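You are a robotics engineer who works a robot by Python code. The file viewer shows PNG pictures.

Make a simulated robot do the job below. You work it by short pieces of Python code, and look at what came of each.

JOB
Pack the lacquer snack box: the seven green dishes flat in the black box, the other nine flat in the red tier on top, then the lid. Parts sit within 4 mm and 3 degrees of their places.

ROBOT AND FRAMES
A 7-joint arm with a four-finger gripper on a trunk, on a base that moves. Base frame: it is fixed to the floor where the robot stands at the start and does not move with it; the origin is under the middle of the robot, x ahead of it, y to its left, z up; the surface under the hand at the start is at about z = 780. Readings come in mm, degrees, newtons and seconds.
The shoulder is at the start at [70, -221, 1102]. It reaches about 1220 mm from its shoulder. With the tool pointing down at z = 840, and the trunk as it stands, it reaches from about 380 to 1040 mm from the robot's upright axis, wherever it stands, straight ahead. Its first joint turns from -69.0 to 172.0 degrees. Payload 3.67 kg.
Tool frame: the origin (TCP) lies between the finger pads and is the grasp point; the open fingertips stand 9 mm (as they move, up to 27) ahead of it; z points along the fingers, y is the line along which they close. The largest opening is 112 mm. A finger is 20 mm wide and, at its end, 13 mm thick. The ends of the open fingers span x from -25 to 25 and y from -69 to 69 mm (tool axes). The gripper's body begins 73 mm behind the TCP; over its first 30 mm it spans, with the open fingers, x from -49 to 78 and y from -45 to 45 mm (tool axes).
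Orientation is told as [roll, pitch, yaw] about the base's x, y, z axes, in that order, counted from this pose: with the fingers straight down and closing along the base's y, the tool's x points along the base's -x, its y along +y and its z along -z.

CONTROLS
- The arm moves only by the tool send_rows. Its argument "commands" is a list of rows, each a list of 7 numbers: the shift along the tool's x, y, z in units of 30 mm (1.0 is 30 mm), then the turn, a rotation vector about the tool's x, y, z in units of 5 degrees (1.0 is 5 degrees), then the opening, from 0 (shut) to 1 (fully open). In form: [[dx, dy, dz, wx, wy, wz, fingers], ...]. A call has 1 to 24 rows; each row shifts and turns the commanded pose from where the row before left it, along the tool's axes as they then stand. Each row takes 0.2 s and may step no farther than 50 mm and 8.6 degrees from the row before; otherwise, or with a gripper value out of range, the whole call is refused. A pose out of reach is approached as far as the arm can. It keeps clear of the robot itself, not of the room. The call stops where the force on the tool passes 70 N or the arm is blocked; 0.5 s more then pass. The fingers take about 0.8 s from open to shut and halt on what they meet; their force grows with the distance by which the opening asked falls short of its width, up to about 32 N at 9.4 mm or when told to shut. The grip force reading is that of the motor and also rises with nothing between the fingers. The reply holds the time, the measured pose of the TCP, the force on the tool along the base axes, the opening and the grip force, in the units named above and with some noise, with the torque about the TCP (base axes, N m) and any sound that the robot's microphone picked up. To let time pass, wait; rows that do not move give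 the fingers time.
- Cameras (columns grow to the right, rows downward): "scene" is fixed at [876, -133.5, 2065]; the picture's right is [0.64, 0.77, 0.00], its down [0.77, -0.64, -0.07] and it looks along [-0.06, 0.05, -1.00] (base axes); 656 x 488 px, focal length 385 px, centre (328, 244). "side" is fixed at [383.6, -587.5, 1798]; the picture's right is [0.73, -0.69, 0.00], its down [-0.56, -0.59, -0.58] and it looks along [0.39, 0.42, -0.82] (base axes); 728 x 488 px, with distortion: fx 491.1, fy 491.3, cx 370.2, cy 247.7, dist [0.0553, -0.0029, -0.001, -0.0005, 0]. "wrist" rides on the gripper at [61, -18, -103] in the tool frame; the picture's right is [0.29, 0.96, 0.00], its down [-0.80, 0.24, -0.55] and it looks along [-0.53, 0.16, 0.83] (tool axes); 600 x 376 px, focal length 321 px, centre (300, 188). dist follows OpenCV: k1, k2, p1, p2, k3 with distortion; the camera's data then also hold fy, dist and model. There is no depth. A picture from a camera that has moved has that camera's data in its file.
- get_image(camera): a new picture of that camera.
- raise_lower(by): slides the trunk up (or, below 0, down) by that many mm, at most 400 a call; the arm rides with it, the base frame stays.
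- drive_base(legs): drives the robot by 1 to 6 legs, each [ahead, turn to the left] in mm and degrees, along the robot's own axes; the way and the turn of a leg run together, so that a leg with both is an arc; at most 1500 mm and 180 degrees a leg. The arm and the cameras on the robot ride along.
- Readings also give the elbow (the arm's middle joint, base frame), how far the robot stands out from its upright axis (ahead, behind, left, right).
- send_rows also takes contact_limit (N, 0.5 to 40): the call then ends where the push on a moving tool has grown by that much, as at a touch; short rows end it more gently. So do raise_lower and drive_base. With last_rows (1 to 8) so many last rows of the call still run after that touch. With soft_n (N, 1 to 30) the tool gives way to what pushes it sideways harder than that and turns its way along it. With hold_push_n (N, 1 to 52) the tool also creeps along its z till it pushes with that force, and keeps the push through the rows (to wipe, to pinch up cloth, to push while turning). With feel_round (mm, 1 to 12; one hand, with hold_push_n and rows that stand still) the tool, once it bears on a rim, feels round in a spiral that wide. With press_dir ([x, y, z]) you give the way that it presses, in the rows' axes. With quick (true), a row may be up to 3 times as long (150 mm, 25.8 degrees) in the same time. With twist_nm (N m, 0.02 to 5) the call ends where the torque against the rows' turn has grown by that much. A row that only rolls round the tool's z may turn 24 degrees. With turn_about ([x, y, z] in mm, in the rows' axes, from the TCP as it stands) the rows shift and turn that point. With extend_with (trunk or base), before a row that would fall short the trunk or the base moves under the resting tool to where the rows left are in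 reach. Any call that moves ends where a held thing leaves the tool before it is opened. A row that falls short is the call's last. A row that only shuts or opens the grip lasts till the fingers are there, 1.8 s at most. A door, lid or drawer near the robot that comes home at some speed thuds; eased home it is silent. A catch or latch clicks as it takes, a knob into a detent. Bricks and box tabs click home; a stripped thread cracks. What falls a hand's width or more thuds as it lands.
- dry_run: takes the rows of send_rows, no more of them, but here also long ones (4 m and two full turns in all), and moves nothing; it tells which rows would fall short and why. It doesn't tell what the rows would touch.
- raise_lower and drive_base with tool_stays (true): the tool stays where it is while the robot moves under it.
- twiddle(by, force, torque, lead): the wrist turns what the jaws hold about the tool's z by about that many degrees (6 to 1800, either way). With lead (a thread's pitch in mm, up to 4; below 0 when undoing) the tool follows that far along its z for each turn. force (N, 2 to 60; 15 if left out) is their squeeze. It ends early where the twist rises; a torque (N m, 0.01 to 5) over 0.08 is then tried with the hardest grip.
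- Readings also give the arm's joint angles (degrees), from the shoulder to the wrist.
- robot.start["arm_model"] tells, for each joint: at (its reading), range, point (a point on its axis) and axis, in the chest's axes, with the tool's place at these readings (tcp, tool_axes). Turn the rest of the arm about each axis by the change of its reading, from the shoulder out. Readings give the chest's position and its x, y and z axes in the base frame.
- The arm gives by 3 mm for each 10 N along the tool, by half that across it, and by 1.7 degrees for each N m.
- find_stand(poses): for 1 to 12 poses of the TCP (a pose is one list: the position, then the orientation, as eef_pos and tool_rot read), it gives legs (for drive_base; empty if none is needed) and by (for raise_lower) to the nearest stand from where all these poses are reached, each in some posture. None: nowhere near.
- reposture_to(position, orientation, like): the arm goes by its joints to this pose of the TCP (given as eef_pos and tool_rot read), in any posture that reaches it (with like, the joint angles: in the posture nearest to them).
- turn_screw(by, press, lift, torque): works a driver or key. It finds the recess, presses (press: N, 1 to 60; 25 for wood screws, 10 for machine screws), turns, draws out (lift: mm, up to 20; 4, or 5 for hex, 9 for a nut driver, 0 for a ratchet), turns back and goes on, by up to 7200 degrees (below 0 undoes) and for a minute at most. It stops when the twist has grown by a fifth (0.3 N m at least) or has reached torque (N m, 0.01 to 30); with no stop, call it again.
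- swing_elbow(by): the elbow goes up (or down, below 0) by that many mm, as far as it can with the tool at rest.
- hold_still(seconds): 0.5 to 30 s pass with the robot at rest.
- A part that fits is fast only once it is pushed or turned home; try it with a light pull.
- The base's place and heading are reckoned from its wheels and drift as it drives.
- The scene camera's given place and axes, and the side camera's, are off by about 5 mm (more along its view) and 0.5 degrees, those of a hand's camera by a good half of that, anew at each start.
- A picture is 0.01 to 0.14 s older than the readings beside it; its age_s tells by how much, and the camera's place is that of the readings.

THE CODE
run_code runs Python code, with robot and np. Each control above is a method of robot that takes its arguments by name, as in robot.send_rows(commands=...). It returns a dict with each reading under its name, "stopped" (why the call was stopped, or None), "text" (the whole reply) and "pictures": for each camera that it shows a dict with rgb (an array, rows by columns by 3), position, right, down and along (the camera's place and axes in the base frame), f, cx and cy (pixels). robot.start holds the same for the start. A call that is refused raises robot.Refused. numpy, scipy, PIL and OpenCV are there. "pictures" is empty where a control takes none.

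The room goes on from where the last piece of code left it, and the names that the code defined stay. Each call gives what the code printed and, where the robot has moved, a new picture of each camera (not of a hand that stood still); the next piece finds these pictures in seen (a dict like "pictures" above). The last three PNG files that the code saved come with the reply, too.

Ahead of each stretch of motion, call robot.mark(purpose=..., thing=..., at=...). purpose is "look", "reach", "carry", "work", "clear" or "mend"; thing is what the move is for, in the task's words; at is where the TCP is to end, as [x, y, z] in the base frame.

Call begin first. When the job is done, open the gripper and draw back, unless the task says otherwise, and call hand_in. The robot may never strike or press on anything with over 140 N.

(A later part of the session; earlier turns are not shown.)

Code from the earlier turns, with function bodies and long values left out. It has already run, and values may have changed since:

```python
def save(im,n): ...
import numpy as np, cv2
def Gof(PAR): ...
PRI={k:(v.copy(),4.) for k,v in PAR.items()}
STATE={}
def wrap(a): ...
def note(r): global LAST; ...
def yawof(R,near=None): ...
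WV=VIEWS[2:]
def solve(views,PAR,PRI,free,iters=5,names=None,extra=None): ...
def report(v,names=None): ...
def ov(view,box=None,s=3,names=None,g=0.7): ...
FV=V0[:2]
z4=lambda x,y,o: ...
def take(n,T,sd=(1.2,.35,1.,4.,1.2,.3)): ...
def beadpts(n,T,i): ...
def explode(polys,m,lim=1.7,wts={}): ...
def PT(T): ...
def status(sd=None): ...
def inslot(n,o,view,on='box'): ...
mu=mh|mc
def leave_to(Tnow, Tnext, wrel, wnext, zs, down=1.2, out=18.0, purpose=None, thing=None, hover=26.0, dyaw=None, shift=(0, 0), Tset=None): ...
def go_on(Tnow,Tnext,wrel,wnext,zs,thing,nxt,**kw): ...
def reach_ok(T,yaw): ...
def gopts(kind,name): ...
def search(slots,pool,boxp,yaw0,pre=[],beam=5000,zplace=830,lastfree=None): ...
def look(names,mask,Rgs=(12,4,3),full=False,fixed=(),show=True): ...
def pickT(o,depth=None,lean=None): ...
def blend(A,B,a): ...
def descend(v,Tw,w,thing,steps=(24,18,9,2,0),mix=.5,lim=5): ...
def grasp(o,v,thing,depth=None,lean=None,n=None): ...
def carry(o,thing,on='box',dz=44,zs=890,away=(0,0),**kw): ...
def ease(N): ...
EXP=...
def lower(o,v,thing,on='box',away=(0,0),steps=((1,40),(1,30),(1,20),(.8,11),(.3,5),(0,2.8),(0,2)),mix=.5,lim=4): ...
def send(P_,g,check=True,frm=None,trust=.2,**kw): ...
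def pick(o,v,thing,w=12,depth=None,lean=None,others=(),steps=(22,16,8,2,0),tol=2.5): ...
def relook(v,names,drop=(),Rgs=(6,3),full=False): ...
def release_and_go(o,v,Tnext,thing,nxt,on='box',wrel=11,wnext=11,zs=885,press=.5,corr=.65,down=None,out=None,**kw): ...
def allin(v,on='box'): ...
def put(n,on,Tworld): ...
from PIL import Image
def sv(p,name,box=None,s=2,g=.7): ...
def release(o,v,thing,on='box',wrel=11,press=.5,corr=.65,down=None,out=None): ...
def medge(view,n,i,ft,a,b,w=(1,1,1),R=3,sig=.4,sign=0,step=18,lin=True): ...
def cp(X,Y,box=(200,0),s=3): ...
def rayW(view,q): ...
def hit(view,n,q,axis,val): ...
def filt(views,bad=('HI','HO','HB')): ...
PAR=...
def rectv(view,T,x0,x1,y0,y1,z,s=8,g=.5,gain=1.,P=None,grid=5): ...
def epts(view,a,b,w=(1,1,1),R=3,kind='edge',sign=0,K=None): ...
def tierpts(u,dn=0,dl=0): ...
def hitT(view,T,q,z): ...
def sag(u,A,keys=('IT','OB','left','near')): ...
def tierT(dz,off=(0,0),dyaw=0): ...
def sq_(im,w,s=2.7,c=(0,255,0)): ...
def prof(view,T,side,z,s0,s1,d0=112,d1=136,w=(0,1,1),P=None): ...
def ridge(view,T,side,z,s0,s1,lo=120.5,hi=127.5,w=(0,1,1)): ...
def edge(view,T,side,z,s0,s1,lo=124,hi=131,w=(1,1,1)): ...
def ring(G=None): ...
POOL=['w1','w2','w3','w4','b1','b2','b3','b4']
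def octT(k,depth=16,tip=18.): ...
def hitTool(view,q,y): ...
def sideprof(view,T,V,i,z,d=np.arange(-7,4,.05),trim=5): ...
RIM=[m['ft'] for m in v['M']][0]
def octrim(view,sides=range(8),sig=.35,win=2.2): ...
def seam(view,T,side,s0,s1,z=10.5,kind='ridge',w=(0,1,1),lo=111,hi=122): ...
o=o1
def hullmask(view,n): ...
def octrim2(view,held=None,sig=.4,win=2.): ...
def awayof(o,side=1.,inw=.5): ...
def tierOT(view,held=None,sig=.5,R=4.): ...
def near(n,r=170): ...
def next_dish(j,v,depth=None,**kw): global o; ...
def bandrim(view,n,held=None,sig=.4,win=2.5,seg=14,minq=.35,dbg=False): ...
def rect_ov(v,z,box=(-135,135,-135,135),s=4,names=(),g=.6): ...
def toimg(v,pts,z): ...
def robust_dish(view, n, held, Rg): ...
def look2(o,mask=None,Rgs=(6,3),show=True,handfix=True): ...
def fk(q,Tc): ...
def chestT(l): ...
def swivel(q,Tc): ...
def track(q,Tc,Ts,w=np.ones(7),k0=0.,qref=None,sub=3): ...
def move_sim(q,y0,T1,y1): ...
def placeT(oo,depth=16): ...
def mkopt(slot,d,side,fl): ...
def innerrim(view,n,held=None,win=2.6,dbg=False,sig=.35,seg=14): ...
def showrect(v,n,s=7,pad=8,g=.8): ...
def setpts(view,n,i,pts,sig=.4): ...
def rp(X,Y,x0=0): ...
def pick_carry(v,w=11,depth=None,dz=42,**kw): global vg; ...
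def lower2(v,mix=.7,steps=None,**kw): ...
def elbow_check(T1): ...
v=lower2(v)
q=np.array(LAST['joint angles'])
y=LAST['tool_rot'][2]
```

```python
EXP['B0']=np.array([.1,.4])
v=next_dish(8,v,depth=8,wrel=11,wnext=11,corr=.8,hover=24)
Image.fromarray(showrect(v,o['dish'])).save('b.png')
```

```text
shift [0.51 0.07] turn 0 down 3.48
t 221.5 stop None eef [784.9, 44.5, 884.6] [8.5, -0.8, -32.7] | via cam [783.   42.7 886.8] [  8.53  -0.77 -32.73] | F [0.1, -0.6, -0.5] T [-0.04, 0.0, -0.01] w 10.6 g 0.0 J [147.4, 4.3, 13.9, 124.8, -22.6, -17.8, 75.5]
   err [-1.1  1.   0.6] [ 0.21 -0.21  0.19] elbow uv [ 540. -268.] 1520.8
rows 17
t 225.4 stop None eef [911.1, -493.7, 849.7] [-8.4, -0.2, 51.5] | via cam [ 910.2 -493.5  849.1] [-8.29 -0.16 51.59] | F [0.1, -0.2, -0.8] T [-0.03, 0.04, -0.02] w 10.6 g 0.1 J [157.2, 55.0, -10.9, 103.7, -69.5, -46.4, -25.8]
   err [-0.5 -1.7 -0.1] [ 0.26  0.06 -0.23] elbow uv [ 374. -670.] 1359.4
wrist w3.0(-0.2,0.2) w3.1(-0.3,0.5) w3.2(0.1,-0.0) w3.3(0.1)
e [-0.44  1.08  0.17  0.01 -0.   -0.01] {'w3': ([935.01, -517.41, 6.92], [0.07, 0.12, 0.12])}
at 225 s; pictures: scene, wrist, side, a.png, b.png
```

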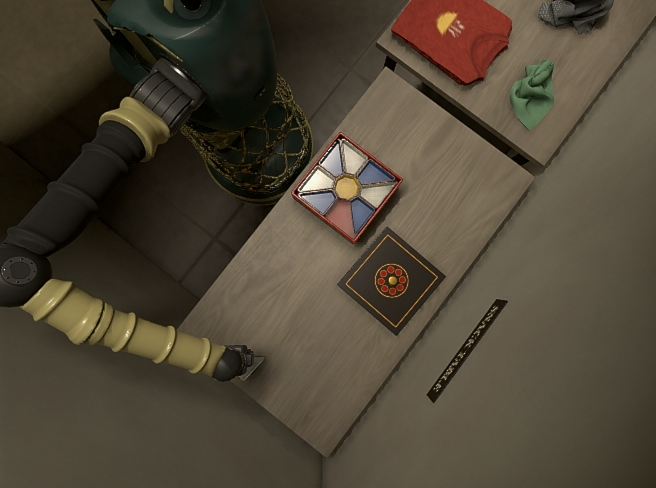

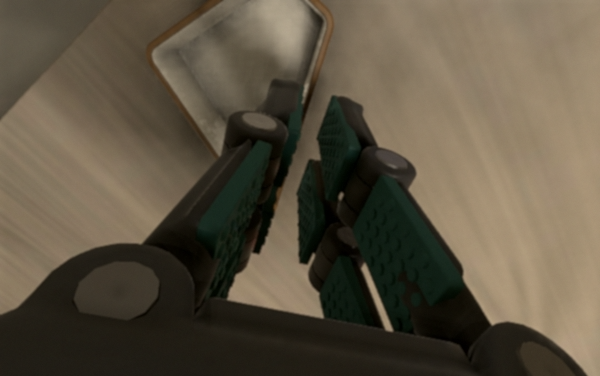

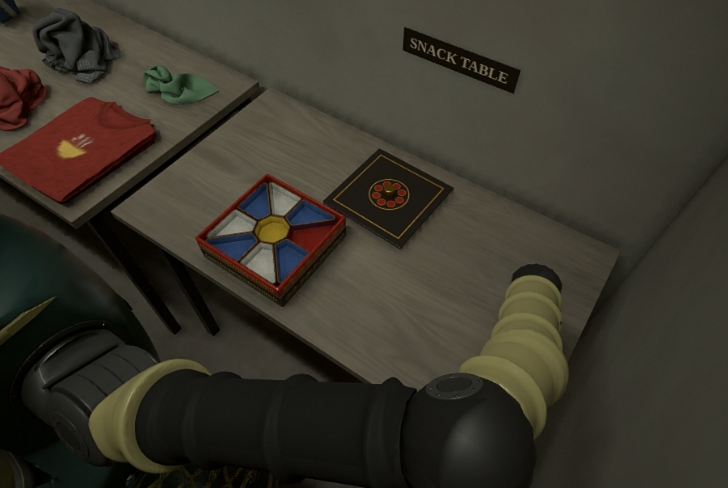

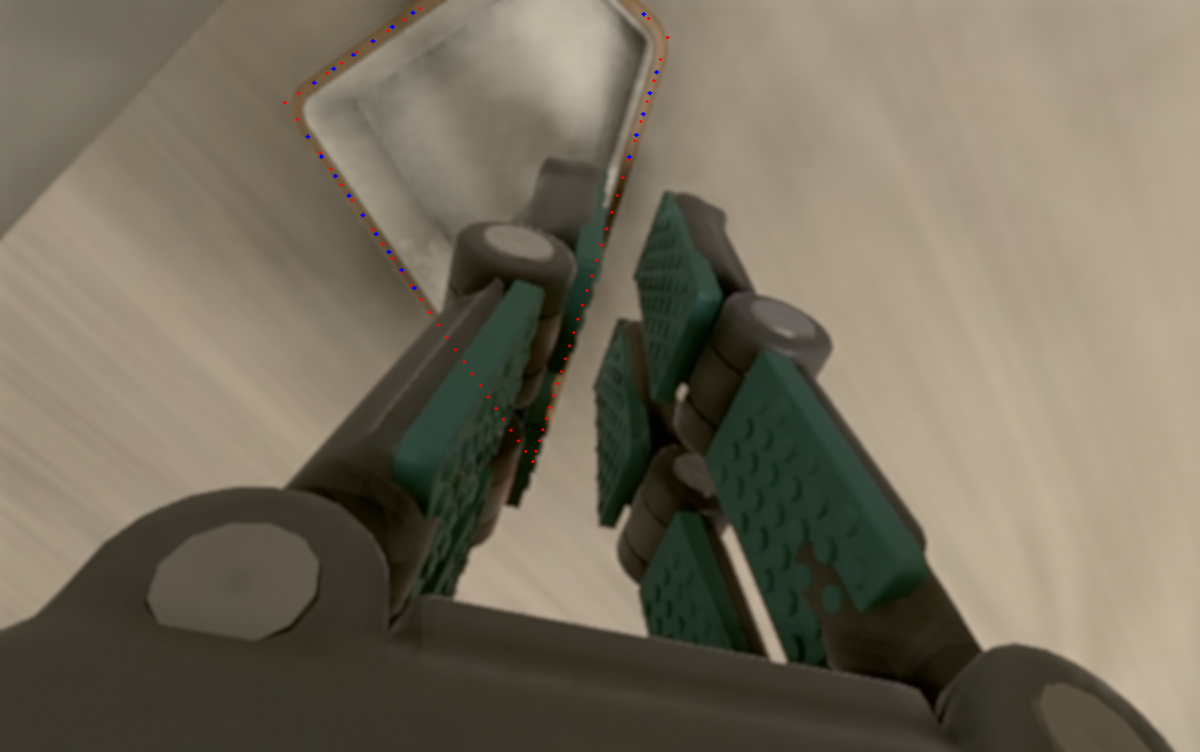

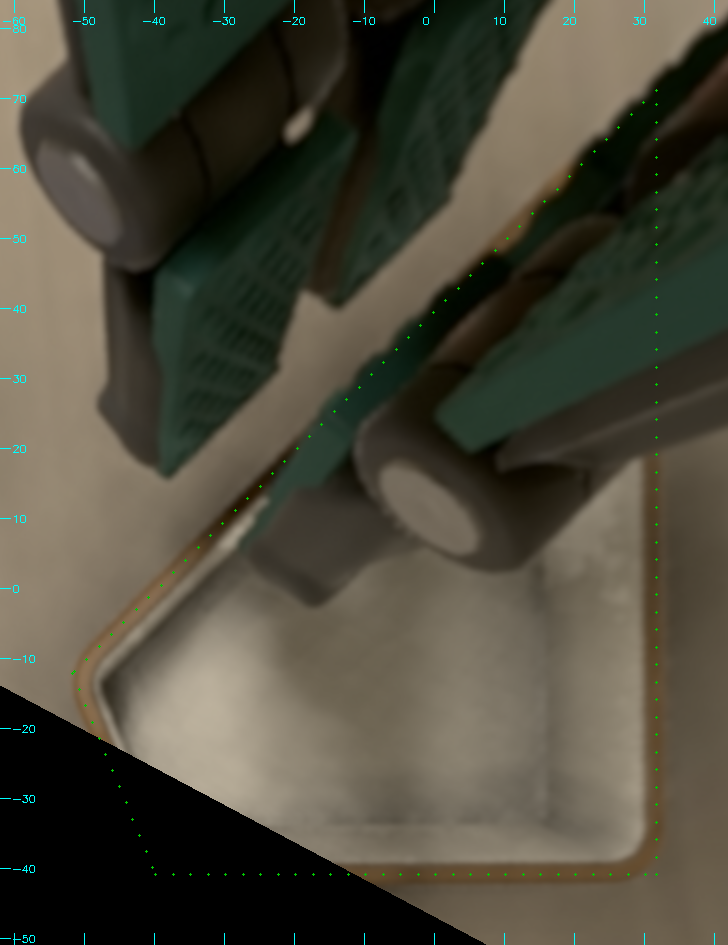

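```python
_aw=awayof
awayof=lambda o,**k: np.zeros(2)
v=pick_carry(v,depth=8,steps=(18,12,6,2,0))
```

```text
t 227.1 stop None eef [915.4, -493.9, 824.4] [-8.4, -0.2, 52.2] | via cam [ 914.8 -495.8  824.9] [-8.32 -0.2  51.99] | F [-0.8, -0.6, -0.1] T [-0.01, 0.02, 0.0] w 10.6 g 0.0 J [153.9, 55.3, -10.0, 102.8, -70.1, -44.4, -25.8]
   err [ 0.7 -0.8 -1. ] [ 0.39  0.04 -0.04] elbow uv [ 390. -665.] 1347.6
wrist w3.0(-0.7,0.2) w3.1(-0.1,0.1) w3.2(0.0,0.0) w3.3(0.2)
e [-1.12  0.91  0.45  0.   -0.01 -0.01] {'w3': ([935.01, -517.42, 6.93], [0.05, 0.06, 0.09])}
left over [ 0.27 -0.22 -0.6 ]
t 227.6 stop None eef [915.9, -494.4, 824.8] [-8.3, 0.2, 52.1] | via cam [ 913.9 -495.2  825.9] [-8.21  0.26 52.09] | F [-0.3, -0.3, 0.0] T [-0.01, -0.01, 0.02] w 3.6 g 28.5 J [153.6, 55.1, -9.8, 102.6, -70.0, -44.7, -25.8]
   > mean force: [0.07, 0.26, 0.56]
wrist w3.0(0.4,0.1) w3.1(-0.2,-0.1) w3.2(1.2,-0.1) w3.3(-0.0)
e [0. 0. 0. 0. 0. 0.] {'w3': ([-0.21, 0.16, -0.0, -0.09, 0.05, 0.05], [0.13, 0.1, 0.6, 0.54, 0.44, 0.17])}
rows 18
t 231.6 stop None eef [786.5, 45.0, 917.2] [-8.9, -0.1, -32.3] | via cam [787.   44.9 917. ] [ -8.86  -0.09 -32.56] | F [0.3, 0.7, -1.1] T [0.03, -0.03, 0.01] w 3.6 g 28.5 J [146.5, 2.0, 17.3, 116.3, -23.6, -42.1, 78.6]
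   err [-0.1  1.7  1.2] [-0.25  0.1   0.05] elbow uv [ 544. -244.] 1517.5
away [0. 0.]
wrist w2.0(0.0,-0.3) w2.1(0.3,0.2) b1.0(-0.1,-1.0) b1.1(-0.0,-0.2) b1.2(-0.0,-0.5) b1.3(0.2,0.2) b4.1(0.5,0.5)
held: wrist w3.0(1.0,0.6) w3.1(0.2,0.8) w3.2(1.1,-0.1) w3.3(0.3)
e [ 1.91  0.75  1.4  -0.01  0.01  0.03] tier [704.83  95.51  12.33]
oct off [-0.47 -0.2 ] yaw 0.16 z 10.9 tilt [-0.  0.] want [0. 0.]
b3 off [-0.69  1.24] yaw -0.25 z 10.9 tilt [-0.  0.] want [0. 0.]
w1 off [0.32 0.04] yaw 0.16 z 10.9 tilt [-0.  0.] want [0. 0.]
w4 off [-0.76 -0.9 ] yaw 0.19 z 10.9 tilt [-0.  0.] want [0.2 0. ]
b2 off [-0.28 -0.1 ] yaw 0.04 z 10.9 tilt [-0.  0.] want [-0.4 -0.2]
w2 off [-1.1  -0.44] yaw -0.05 z 10.9 tilt [-0.  0.] want [0.1 0.3]
b4 off [-0.6   0.26] yaw -0.12 z 10.9 tilt [-0.  0.] want [-0.3  0. ]
b1 off [1.13 1.88] yaw 0.1 z 10.9 tilt [-0.  0.] want [0.1 0.4]
w3 off [2.18 1.79] yaw 0.08 z 55.68 tilt [-0.24  0.17] want [0. 0.]
at 232 s; pictures: scene, wrist, side, a.png, b.png
```

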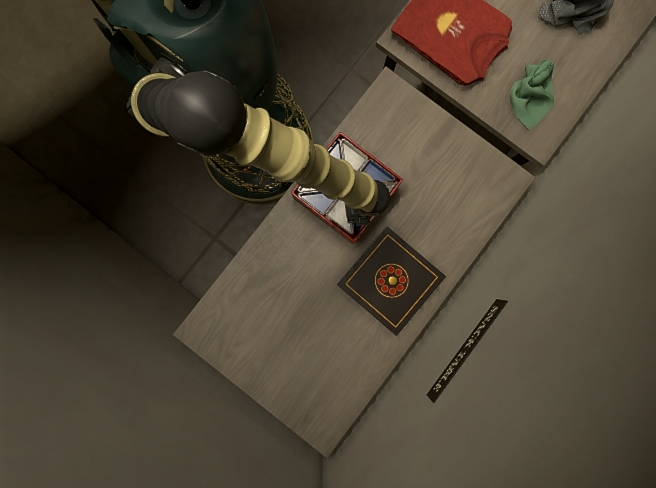

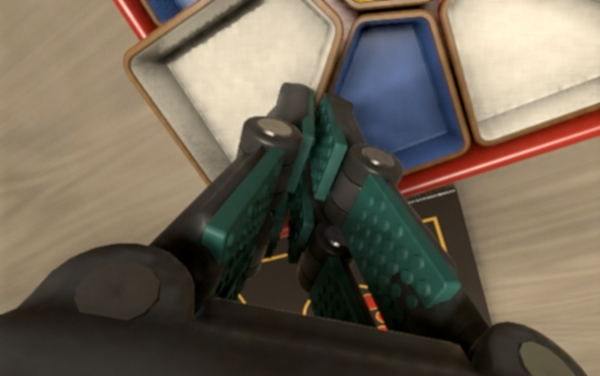

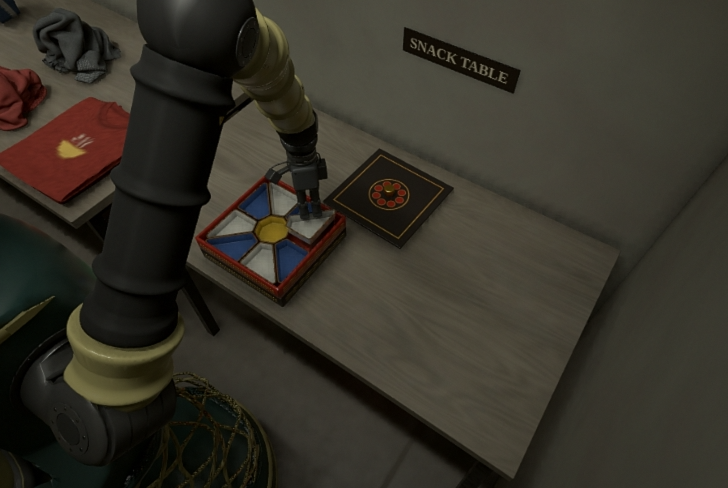

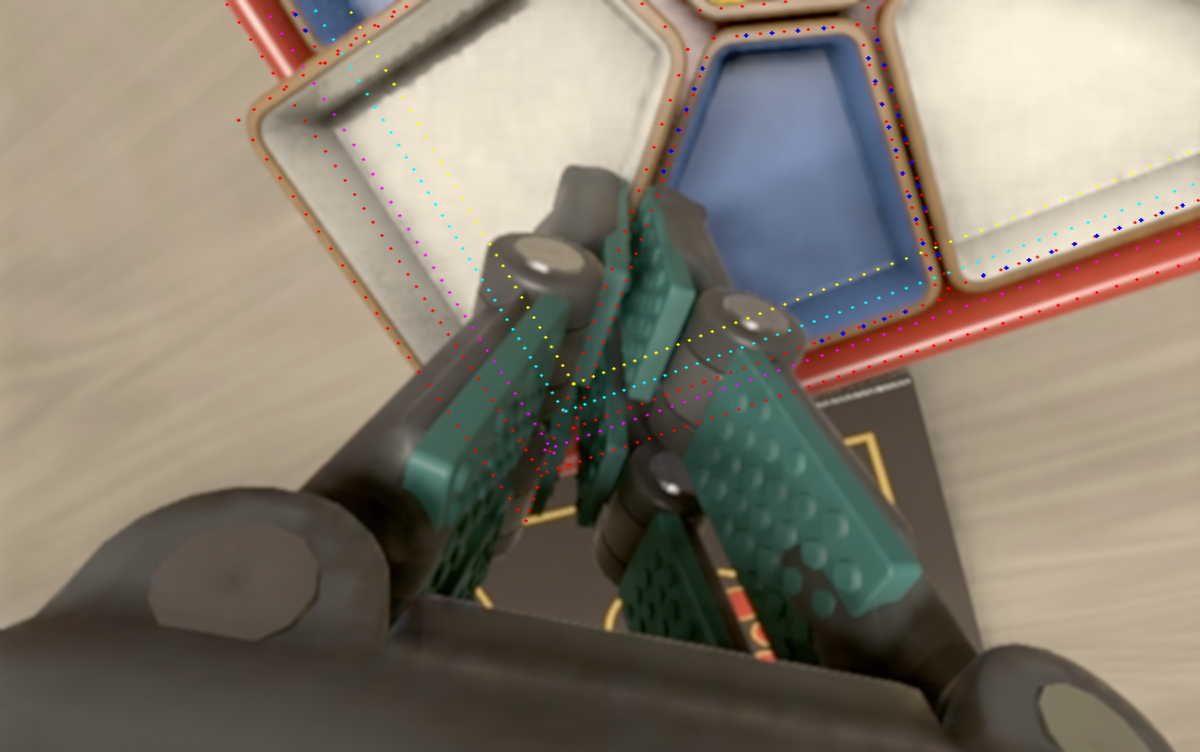

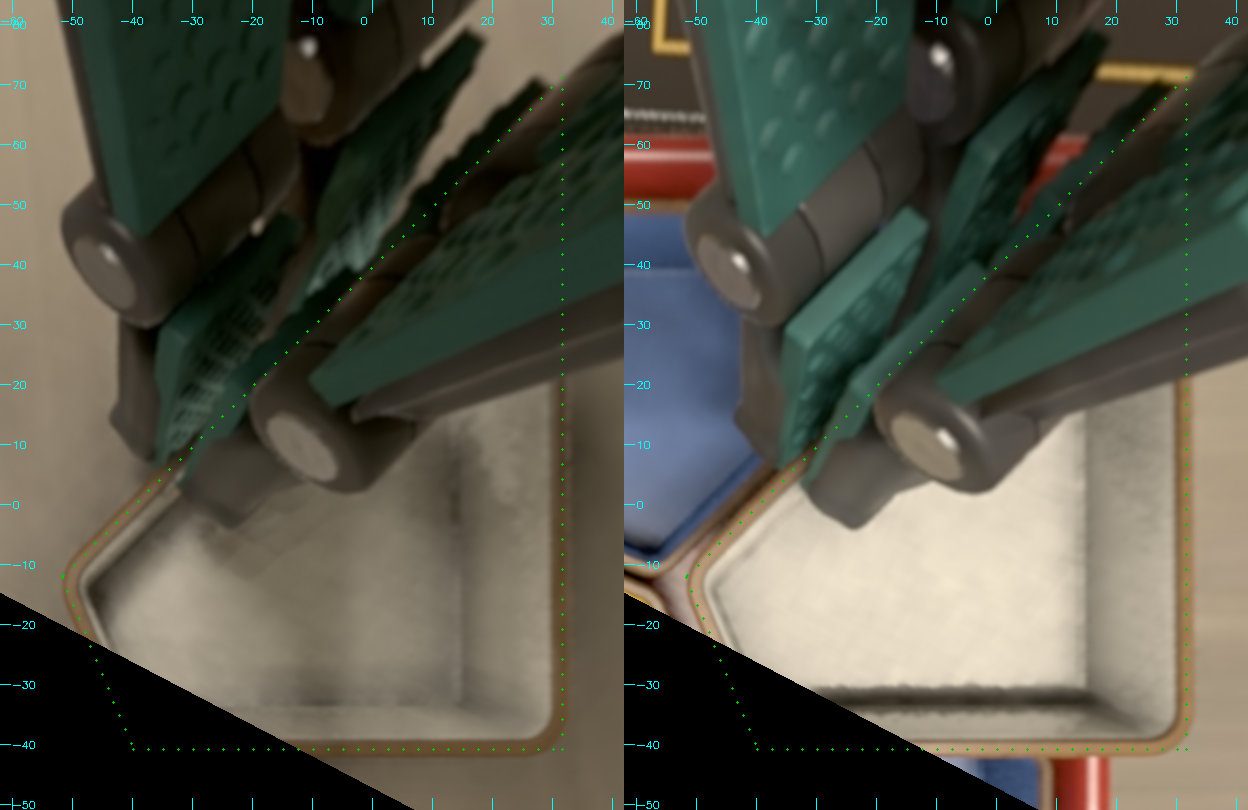

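```python
def refit2(v,drop=(),held=None,reset=(),R=5,band=()):
    PAR[v['ekey']][:]=0
    for n in reset: k_=STATE[n][0];PAR[k_][:]=PRI[k_][0]
    v['M']=[m for m in v['M'] if (m['n'],m['i']) not in drop]
    names=sorted({m['n'] for m in v['M']}|{'tier','oct'}|set(band))
    for it in range(3):
        tierOT(v,held,R=R if it<2 else 3);octrim2(v,held)
        sd=solve(FV+WV,PAR,PRI,[v['ekey']]+[STATE[n][0] for n in names],iters=5,names=names)
        for n in band: bandrim(v,n,held,win=1.8)
    report(v);print('e',PAR[v['ekey']].round(2));allin(v,'tier');save(ov(v,s=2,names=[n for n in POOL if STATE[n][1]!='table']+['oct','tier']),'a.png')
refit2(v,drop=[('w2',1)],held='w3',reset=['b1'])
G=Gof(PAR);Image.fromarray(rect_ov(v,G['flr']+G['H']-1.7,box=(-35,135,-135,35),s=6,names=['oct','b1','w2','b4'])).save('b.png')
```

```text
wrist w2.0(0.0,-0.4) b1.0(-0.0,-0.9) b1.1(0.1,-0.1) b1.2(0.0,-0.5) b1.3(0.2,0.2) b4.1(0.6,0.6) tier.1OT(-0.2,-0.2)
e [-0.53  0.26  1.21 -0.03  0.03  0.06]
oct off [-0.47 -0.2 ] yaw 0.16 z 10.9 tilt [-0.  0.] want [0. 0.]
b3 off [-0.7   1.24] yaw -0.25 z 10.9 tilt [-0.  0.] want [0. 0.]
w1 off [0.31 0.04] yaw 0.16 z 10.9 tilt [-0.  0.] want [0. 0.]
w4 off [-0.77 -0.91] yaw 0.19 z 10.9 tilt [-0.  0.] want [0.2 0. ]
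b2 off [-0.28 -0.1 ] yaw 0.04 z 10.9 tilt [-0.  0.] want [-0.4 -0.2]
w2 off [-1.03 -0.43] yaw 0.01 z 10.9 tilt [-0.  0.] want [0.1 0.3]
b4 off [-0.59  0.29] yaw -0.17 z 10.9 tilt [-0.  0.] want [-0.3  0. ]
b1 off [-1.41  1.89] yaw 0.17 z 10.9 tilt [-0.  0.] want [0.1 0.4]
w3 off [-0.32  1.81] yaw 0.12 z 55.5 tilt [-0.25  0.19] want [0. 0.]
at 232 s; pictures: a.png, b.png
```

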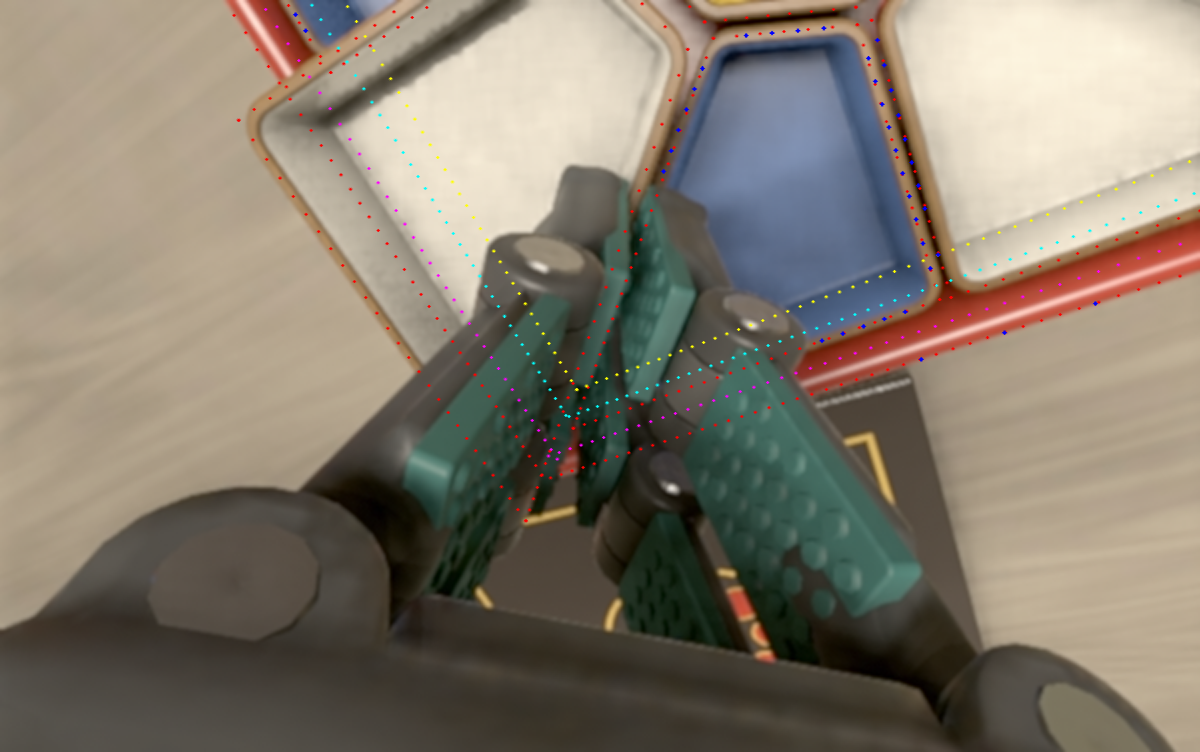

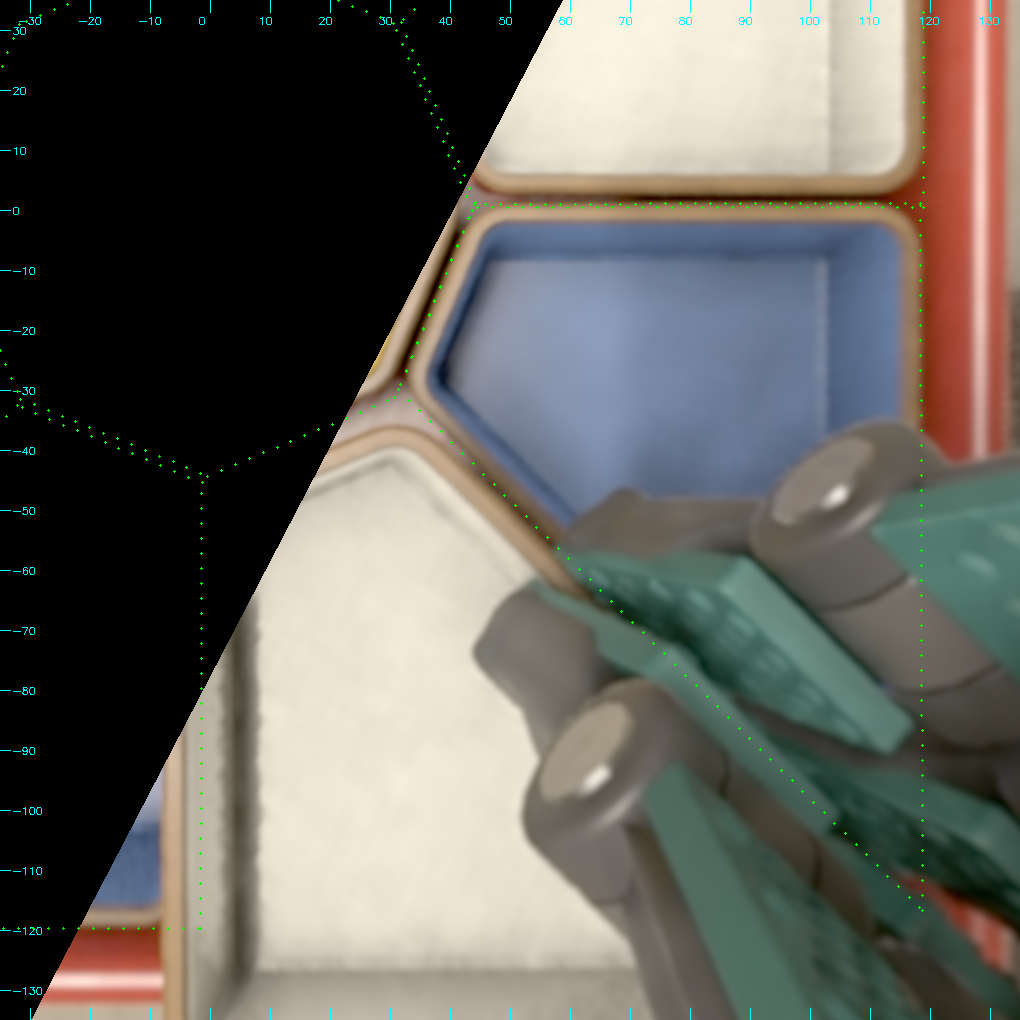

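```python
v['M']=[m for m in v['M'] if m['n']!='w2']
def toimgz(v,pts,z): return toimg(v,pts,z)
zr=G['flr']+G['H']-1.7
def settier(view,n,i,pts,sig=.5):
    view['M']=[m for m in view['M'] if (m['n'],m['i'])!=(n,i)]+[dict(n=n,i=i,ft=RIM,q=toimg(view,pts,zr),off=0,sig=sig*np.sqrt((len(pts)+2)/2.5),man=True)]
def rq(X,Y): return (-35+X/6,35-Y/6)
settier(v,'w2',0,[rq(520,184),rq(860,184)]);settier(v,'w2',1,[rq(913,20),rq(913,140)],sig=.7);settier(v,'b4',1,[rq(100,917),rq(150,917)],sig=.7);settier(v,'oct',6+1,[rq(445,240),rq(395,365)],sig=.7) if False else None
kw2=STATE['w2'][0];kb1=STATE['b1'][0];PAR[kb1][:]=PRI[kb1][0]
medge(v,'tier',0,'OT',(114,2),(138,38),w=(1,-1,0),R=3,sig=.5)
sd=solve(FV+WV,PAR,PRI,[v['ekey']]+[STATE[n][0] for n in('w2','b1','b4','tier')],iters=6,names=['w2','b1','b4','tier']);report(v);print('e',PAR[v['ekey']].round(2));allin(v,'tier')
Image.fromarray(rect_ov(v,zr,box=(-35,135,-135,35),s=6,names=['oct','b1','w2','b4'])).save('b.png')
```

```text
wrist b1.0(0.4,-0.5) b1.1(0.6,0.5) b1.2(0.1,-0.4) b1.3(0.5,0.5) tier.1OT(-0.1,-0.2) tier.0OT(-0.2,-0.3) w2.0(1.6,1.1) w2.1(-0.0,0.1) b4.1(-0.5,-0.5)
e [ 0.17 -0.99  0.13  0.01 -0.03 -0.02]
oct off [-0.47 -0.19] yaw 0.16 z 10.9 tilt [-0.  0.] want [0. 0.]
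b3 off [-0.69  1.25] yaw -0.25 z 10.9 tilt [-0.  0.] want [0. 0.]
w1 off [0.32 0.05] yaw 0.16 z 10.9 tilt [-0.  0.] want [0. 0.]
w4 off [-0.77 -0.9 ] yaw 0.19 z 10.9 tilt [-0.  0.] want [0.2 0. ]
b2 off [-0.28 -0.09] yaw 0.04 z 10.9 tilt [-0.  0.] want [-0.4 -0.2]
w2 off [-1.02 -0.31] yaw 0.07 z 10.9 tilt [-0.  0.] want [0.1 0.3]
b4 off [-0.61  0.2 ] yaw -0.1 z 10.9 tilt [-0.  0.] want [-0.3  0. ]
b1 off [-1.11  0.44] yaw 0.08 z 10.9 tilt [-0.  0.] want [0.1 0.4]
w3 off [0.12 0.5 ] yaw 0.03 z 54.38 tilt [-0.22  0.13] want [0. 0.]
at 232 s; pictures: b.png
```

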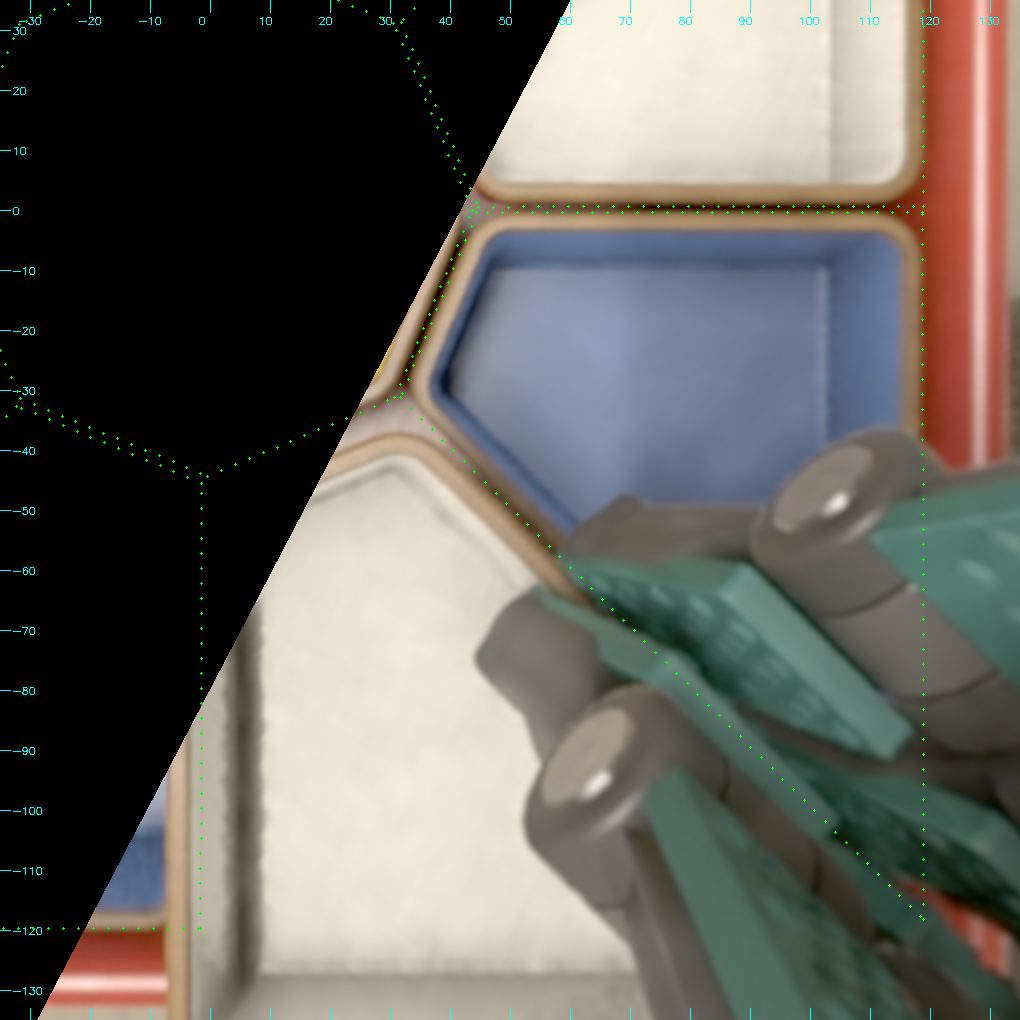

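```python
EXP['A3']=np.array([-.6,-.1])
r=lower(o,v,'white dish',on='tier',steps=((0,37),(0,29),(0,21),(0,15),(0,12.3),(0,11.2)),mix=.7,lim=3)
v=look2(o)
Image.fromarray(rect_ov(v,zr,box=(-35,135,-135,35),s=6,names=['oct','b1','w2','b4'])).save('b.png')
```

```text
t 233.4 stop None eef [787.7, 43.8, 883.1] [-8.3, -0.2, -32.4] | via cam [786.4  43.2 884. ] [ -8.24  -0.   -32.41] | F [0.4, 0.3, -1.8] T [0.02, -0.04, -0.02] w 3.6 g 29.1 J [143.8, 0.8, 16.2, 116.8, -24.0, -37.9, 78.8]
   err [ 0.8  0.7 -0.7] [ 0.18 -0.12  0.22] elbow uv [ 562. -233.] 1501.2
wrist w2.0(0.4,0.7) w2.1(0.0,0.0) b1.0(0.2,0.5) b1.1(0.5,0.5) b1.2(0.2,0.0) b1.3(1.2,1.2) b4.1(-0.3,-0.2) b4.2(0.4,1.1) tier.0OT(0.1,0.4) tier.1OT(0.0,-0.0)
held: wrist w3.0(0.8,0.0) w3.1(1.8,1.5) w3.2(1.1,-0.4) w3.3(0.3)
e [ 0.49 -0.95 -0.52  0.05 -0.07  0.05] tier [704.84  95.51  12.33]
oct off [-0.47 -0.2 ] yaw 0.16 z 10.9 tilt [-0.  0.] want [0. 0.]
b3 off [-0.69  1.25] yaw -0.25 z 10.9 tilt [-0.  0.] want [0. 0.]
w1 off [0.32 0.04] yaw 0.15 z 10.9 tilt [-0.  0.] want [0. 0.]
w4 off [-0.76 -0.9 ] yaw 0.19 z 10.9 tilt [-0.  0.] want [0.2 0. ]
b2 off [-0.28 -0.1 ] yaw 0.04 z 10.9 tilt [-0.  0.] want [-0.4 -0.2]
w2 off [-1.05 -0.25] yaw 0.04 z 10.9 tilt [-0.  0.] want [0.1 0.3]
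b4 off [-0.64  0.16] yaw -0.14 z 10.9 tilt [-0.  0.] want [-0.3  0. ]
b1 off [-0.93  0.41] yaw 0.07 z 10.9 tilt [-0.  0.] want [0.1 0.4]
w3 off [ 0.84 -0.72] yaw 0.25 z 19.85 tilt [ 0.31 -0.3 ] want [-0.6 -0.1]
at 233 s; pictures: scene, wrist, side, a.png, b.png
```

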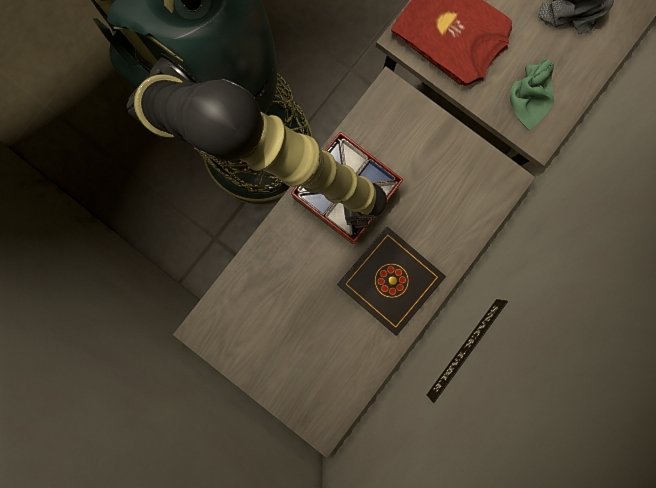

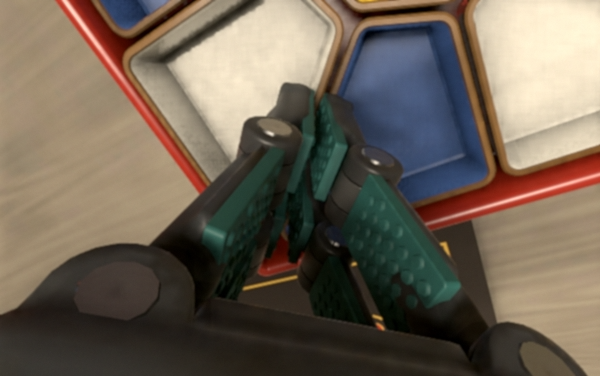

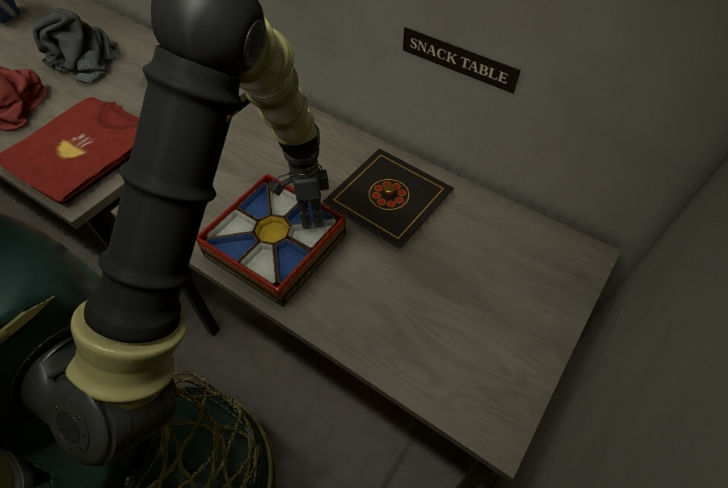

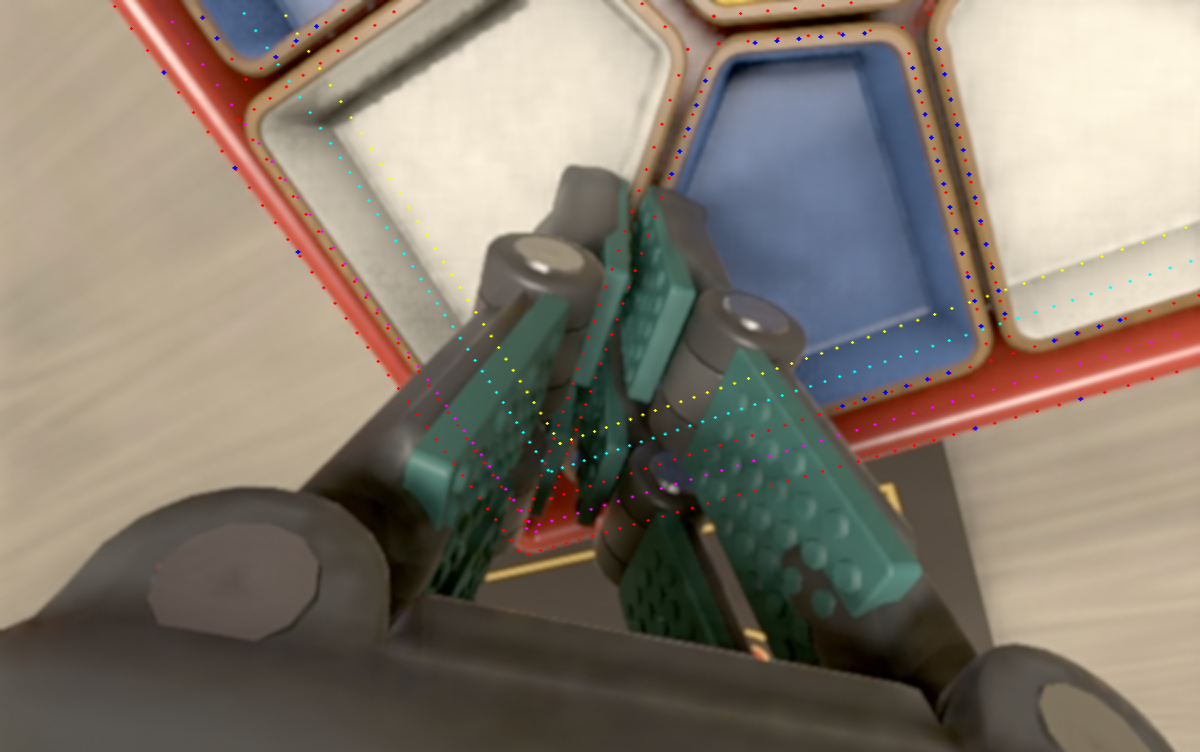

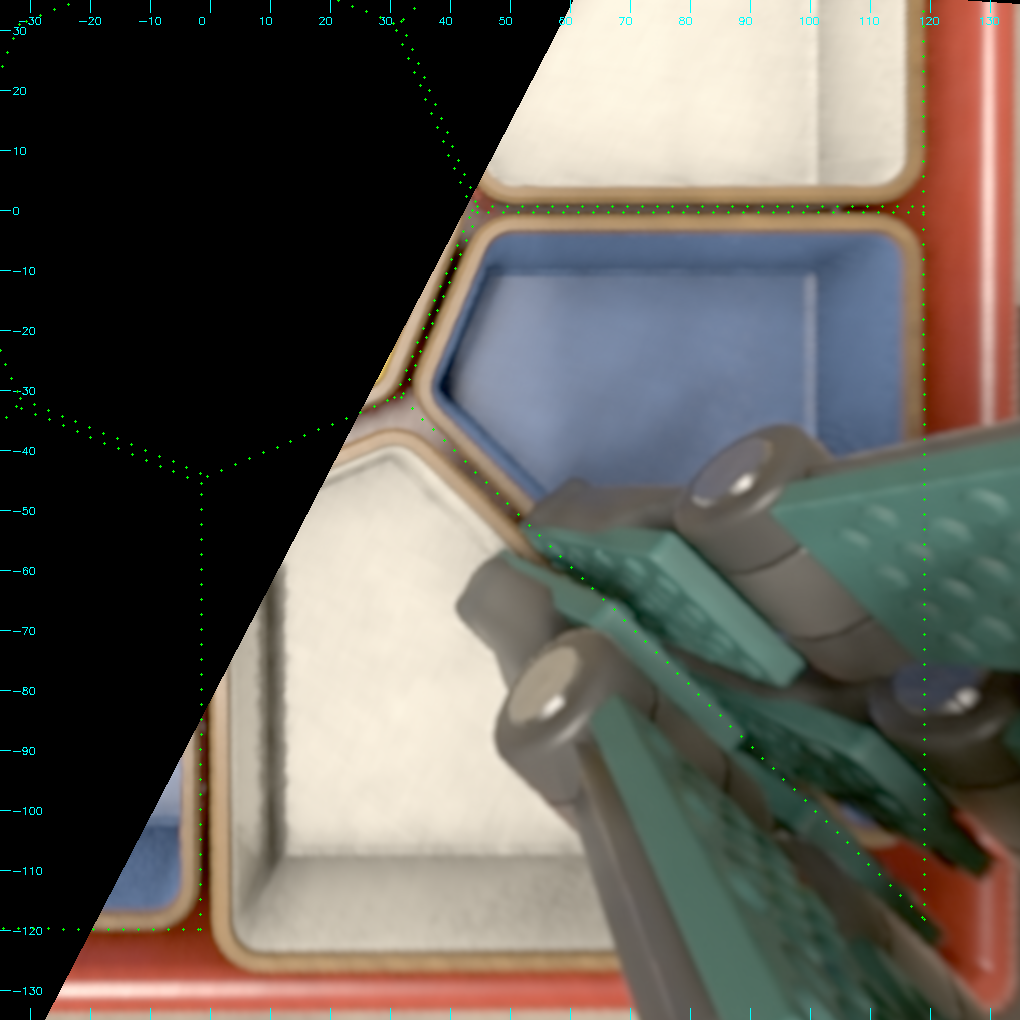

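```python
r=release(o,v,'white dish',on='tier',wrel=9.5,corr=.75,down=-.2,out=18)
print([l for l in r['text'].split('\n') if 'sound' in l or 'thud' in l])
v=look2(o,mask=mu)
Image.fromarray(rect_ov(v,zr,box=(-35,135,-135,35),s=6,names=['oct','b1','w2','b4','w3'])).save('b.png')
```

```text
shift [-1.15  0.22] turn -0.19 down -0.2
t 234.9 stop None eef [786.5, 44.3, 901.0] [-8.2, 0.0, -32.9] | via cam [786.5  44.7 902.1] [ -8.22  -0.06 -32.91] | F [0.0, -0.5, -0.3] T [0.02, -0.01, -0.01] w 10.0 g 0.1 J [145.4, 1.1, 16.6, 116.7, -23.0, -39.7, 78.6]
   err [-0.3 -0.9 -0.6] [ 0.12 -0.16 -0.14] elbow uv [ 553. -234.] 1510.5
[]
wrist w2.0(0.2,1.5) w2.1(0.1,-0.2) w3.0(-0.4,-0.1) w3.1(0.9,0.3) w3.2(0.1,0.4) w3.3(0.3) b1.0(0.3,0.2) b1.1(0.6,0.6) b1.2(0.2,-0.1) b1.3(0.7,0.7) b4.1(-0.4,-0.4) b4.2(0.8,1.9) tier.0OT(-0.4,0.0) tier.1OT(-0.1,-0.2)
e [ 0.54 -0.19  0.39  0.01 -0.05  0.02] tier [704.84  95.5   12.33]
oct off [-0.48 -0.19] yaw 0.16 z 10.9 tilt [-0.  0.] want [0. 0.]
b3 off [-0.7   1.25] yaw -0.25 z 10.9 tilt [-0.  0.] want [0. 0.]
w1 off [0.31 0.05] yaw 0.16 z 10.9 tilt [-0.  0.] want [0. 0.]
w4 off [-0.77 -0.9 ] yaw 0.19 z 10.9 tilt [-0.  0.] want [0.2 0. ]
b2 off [-0.29 -0.09] yaw 0.04 z 10.9 tilt [-0.  0.] want [-0.4 -0.2]
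w2 off [-1.05 -0.2 ] yaw 0.06 z 10.9 tilt [-0.  0.] want [0.1 0.3]
b4 off [-0.69  0.11] yaw -0.12 z 10.9 tilt [-0.  0.] want [-0.3  0. ]
b1 off [-0.83  0.42] yaw 0.11 z 10.9 tilt [-0.  0.] want [0.1 0.4]
w3 off [0.75 0.2 ] yaw 0.77 z 10.9 tilt [-0.  0.] want [-0.6 -0.1]
at 235 s; pictures: scene, wrist, side, a.png, b.png
```

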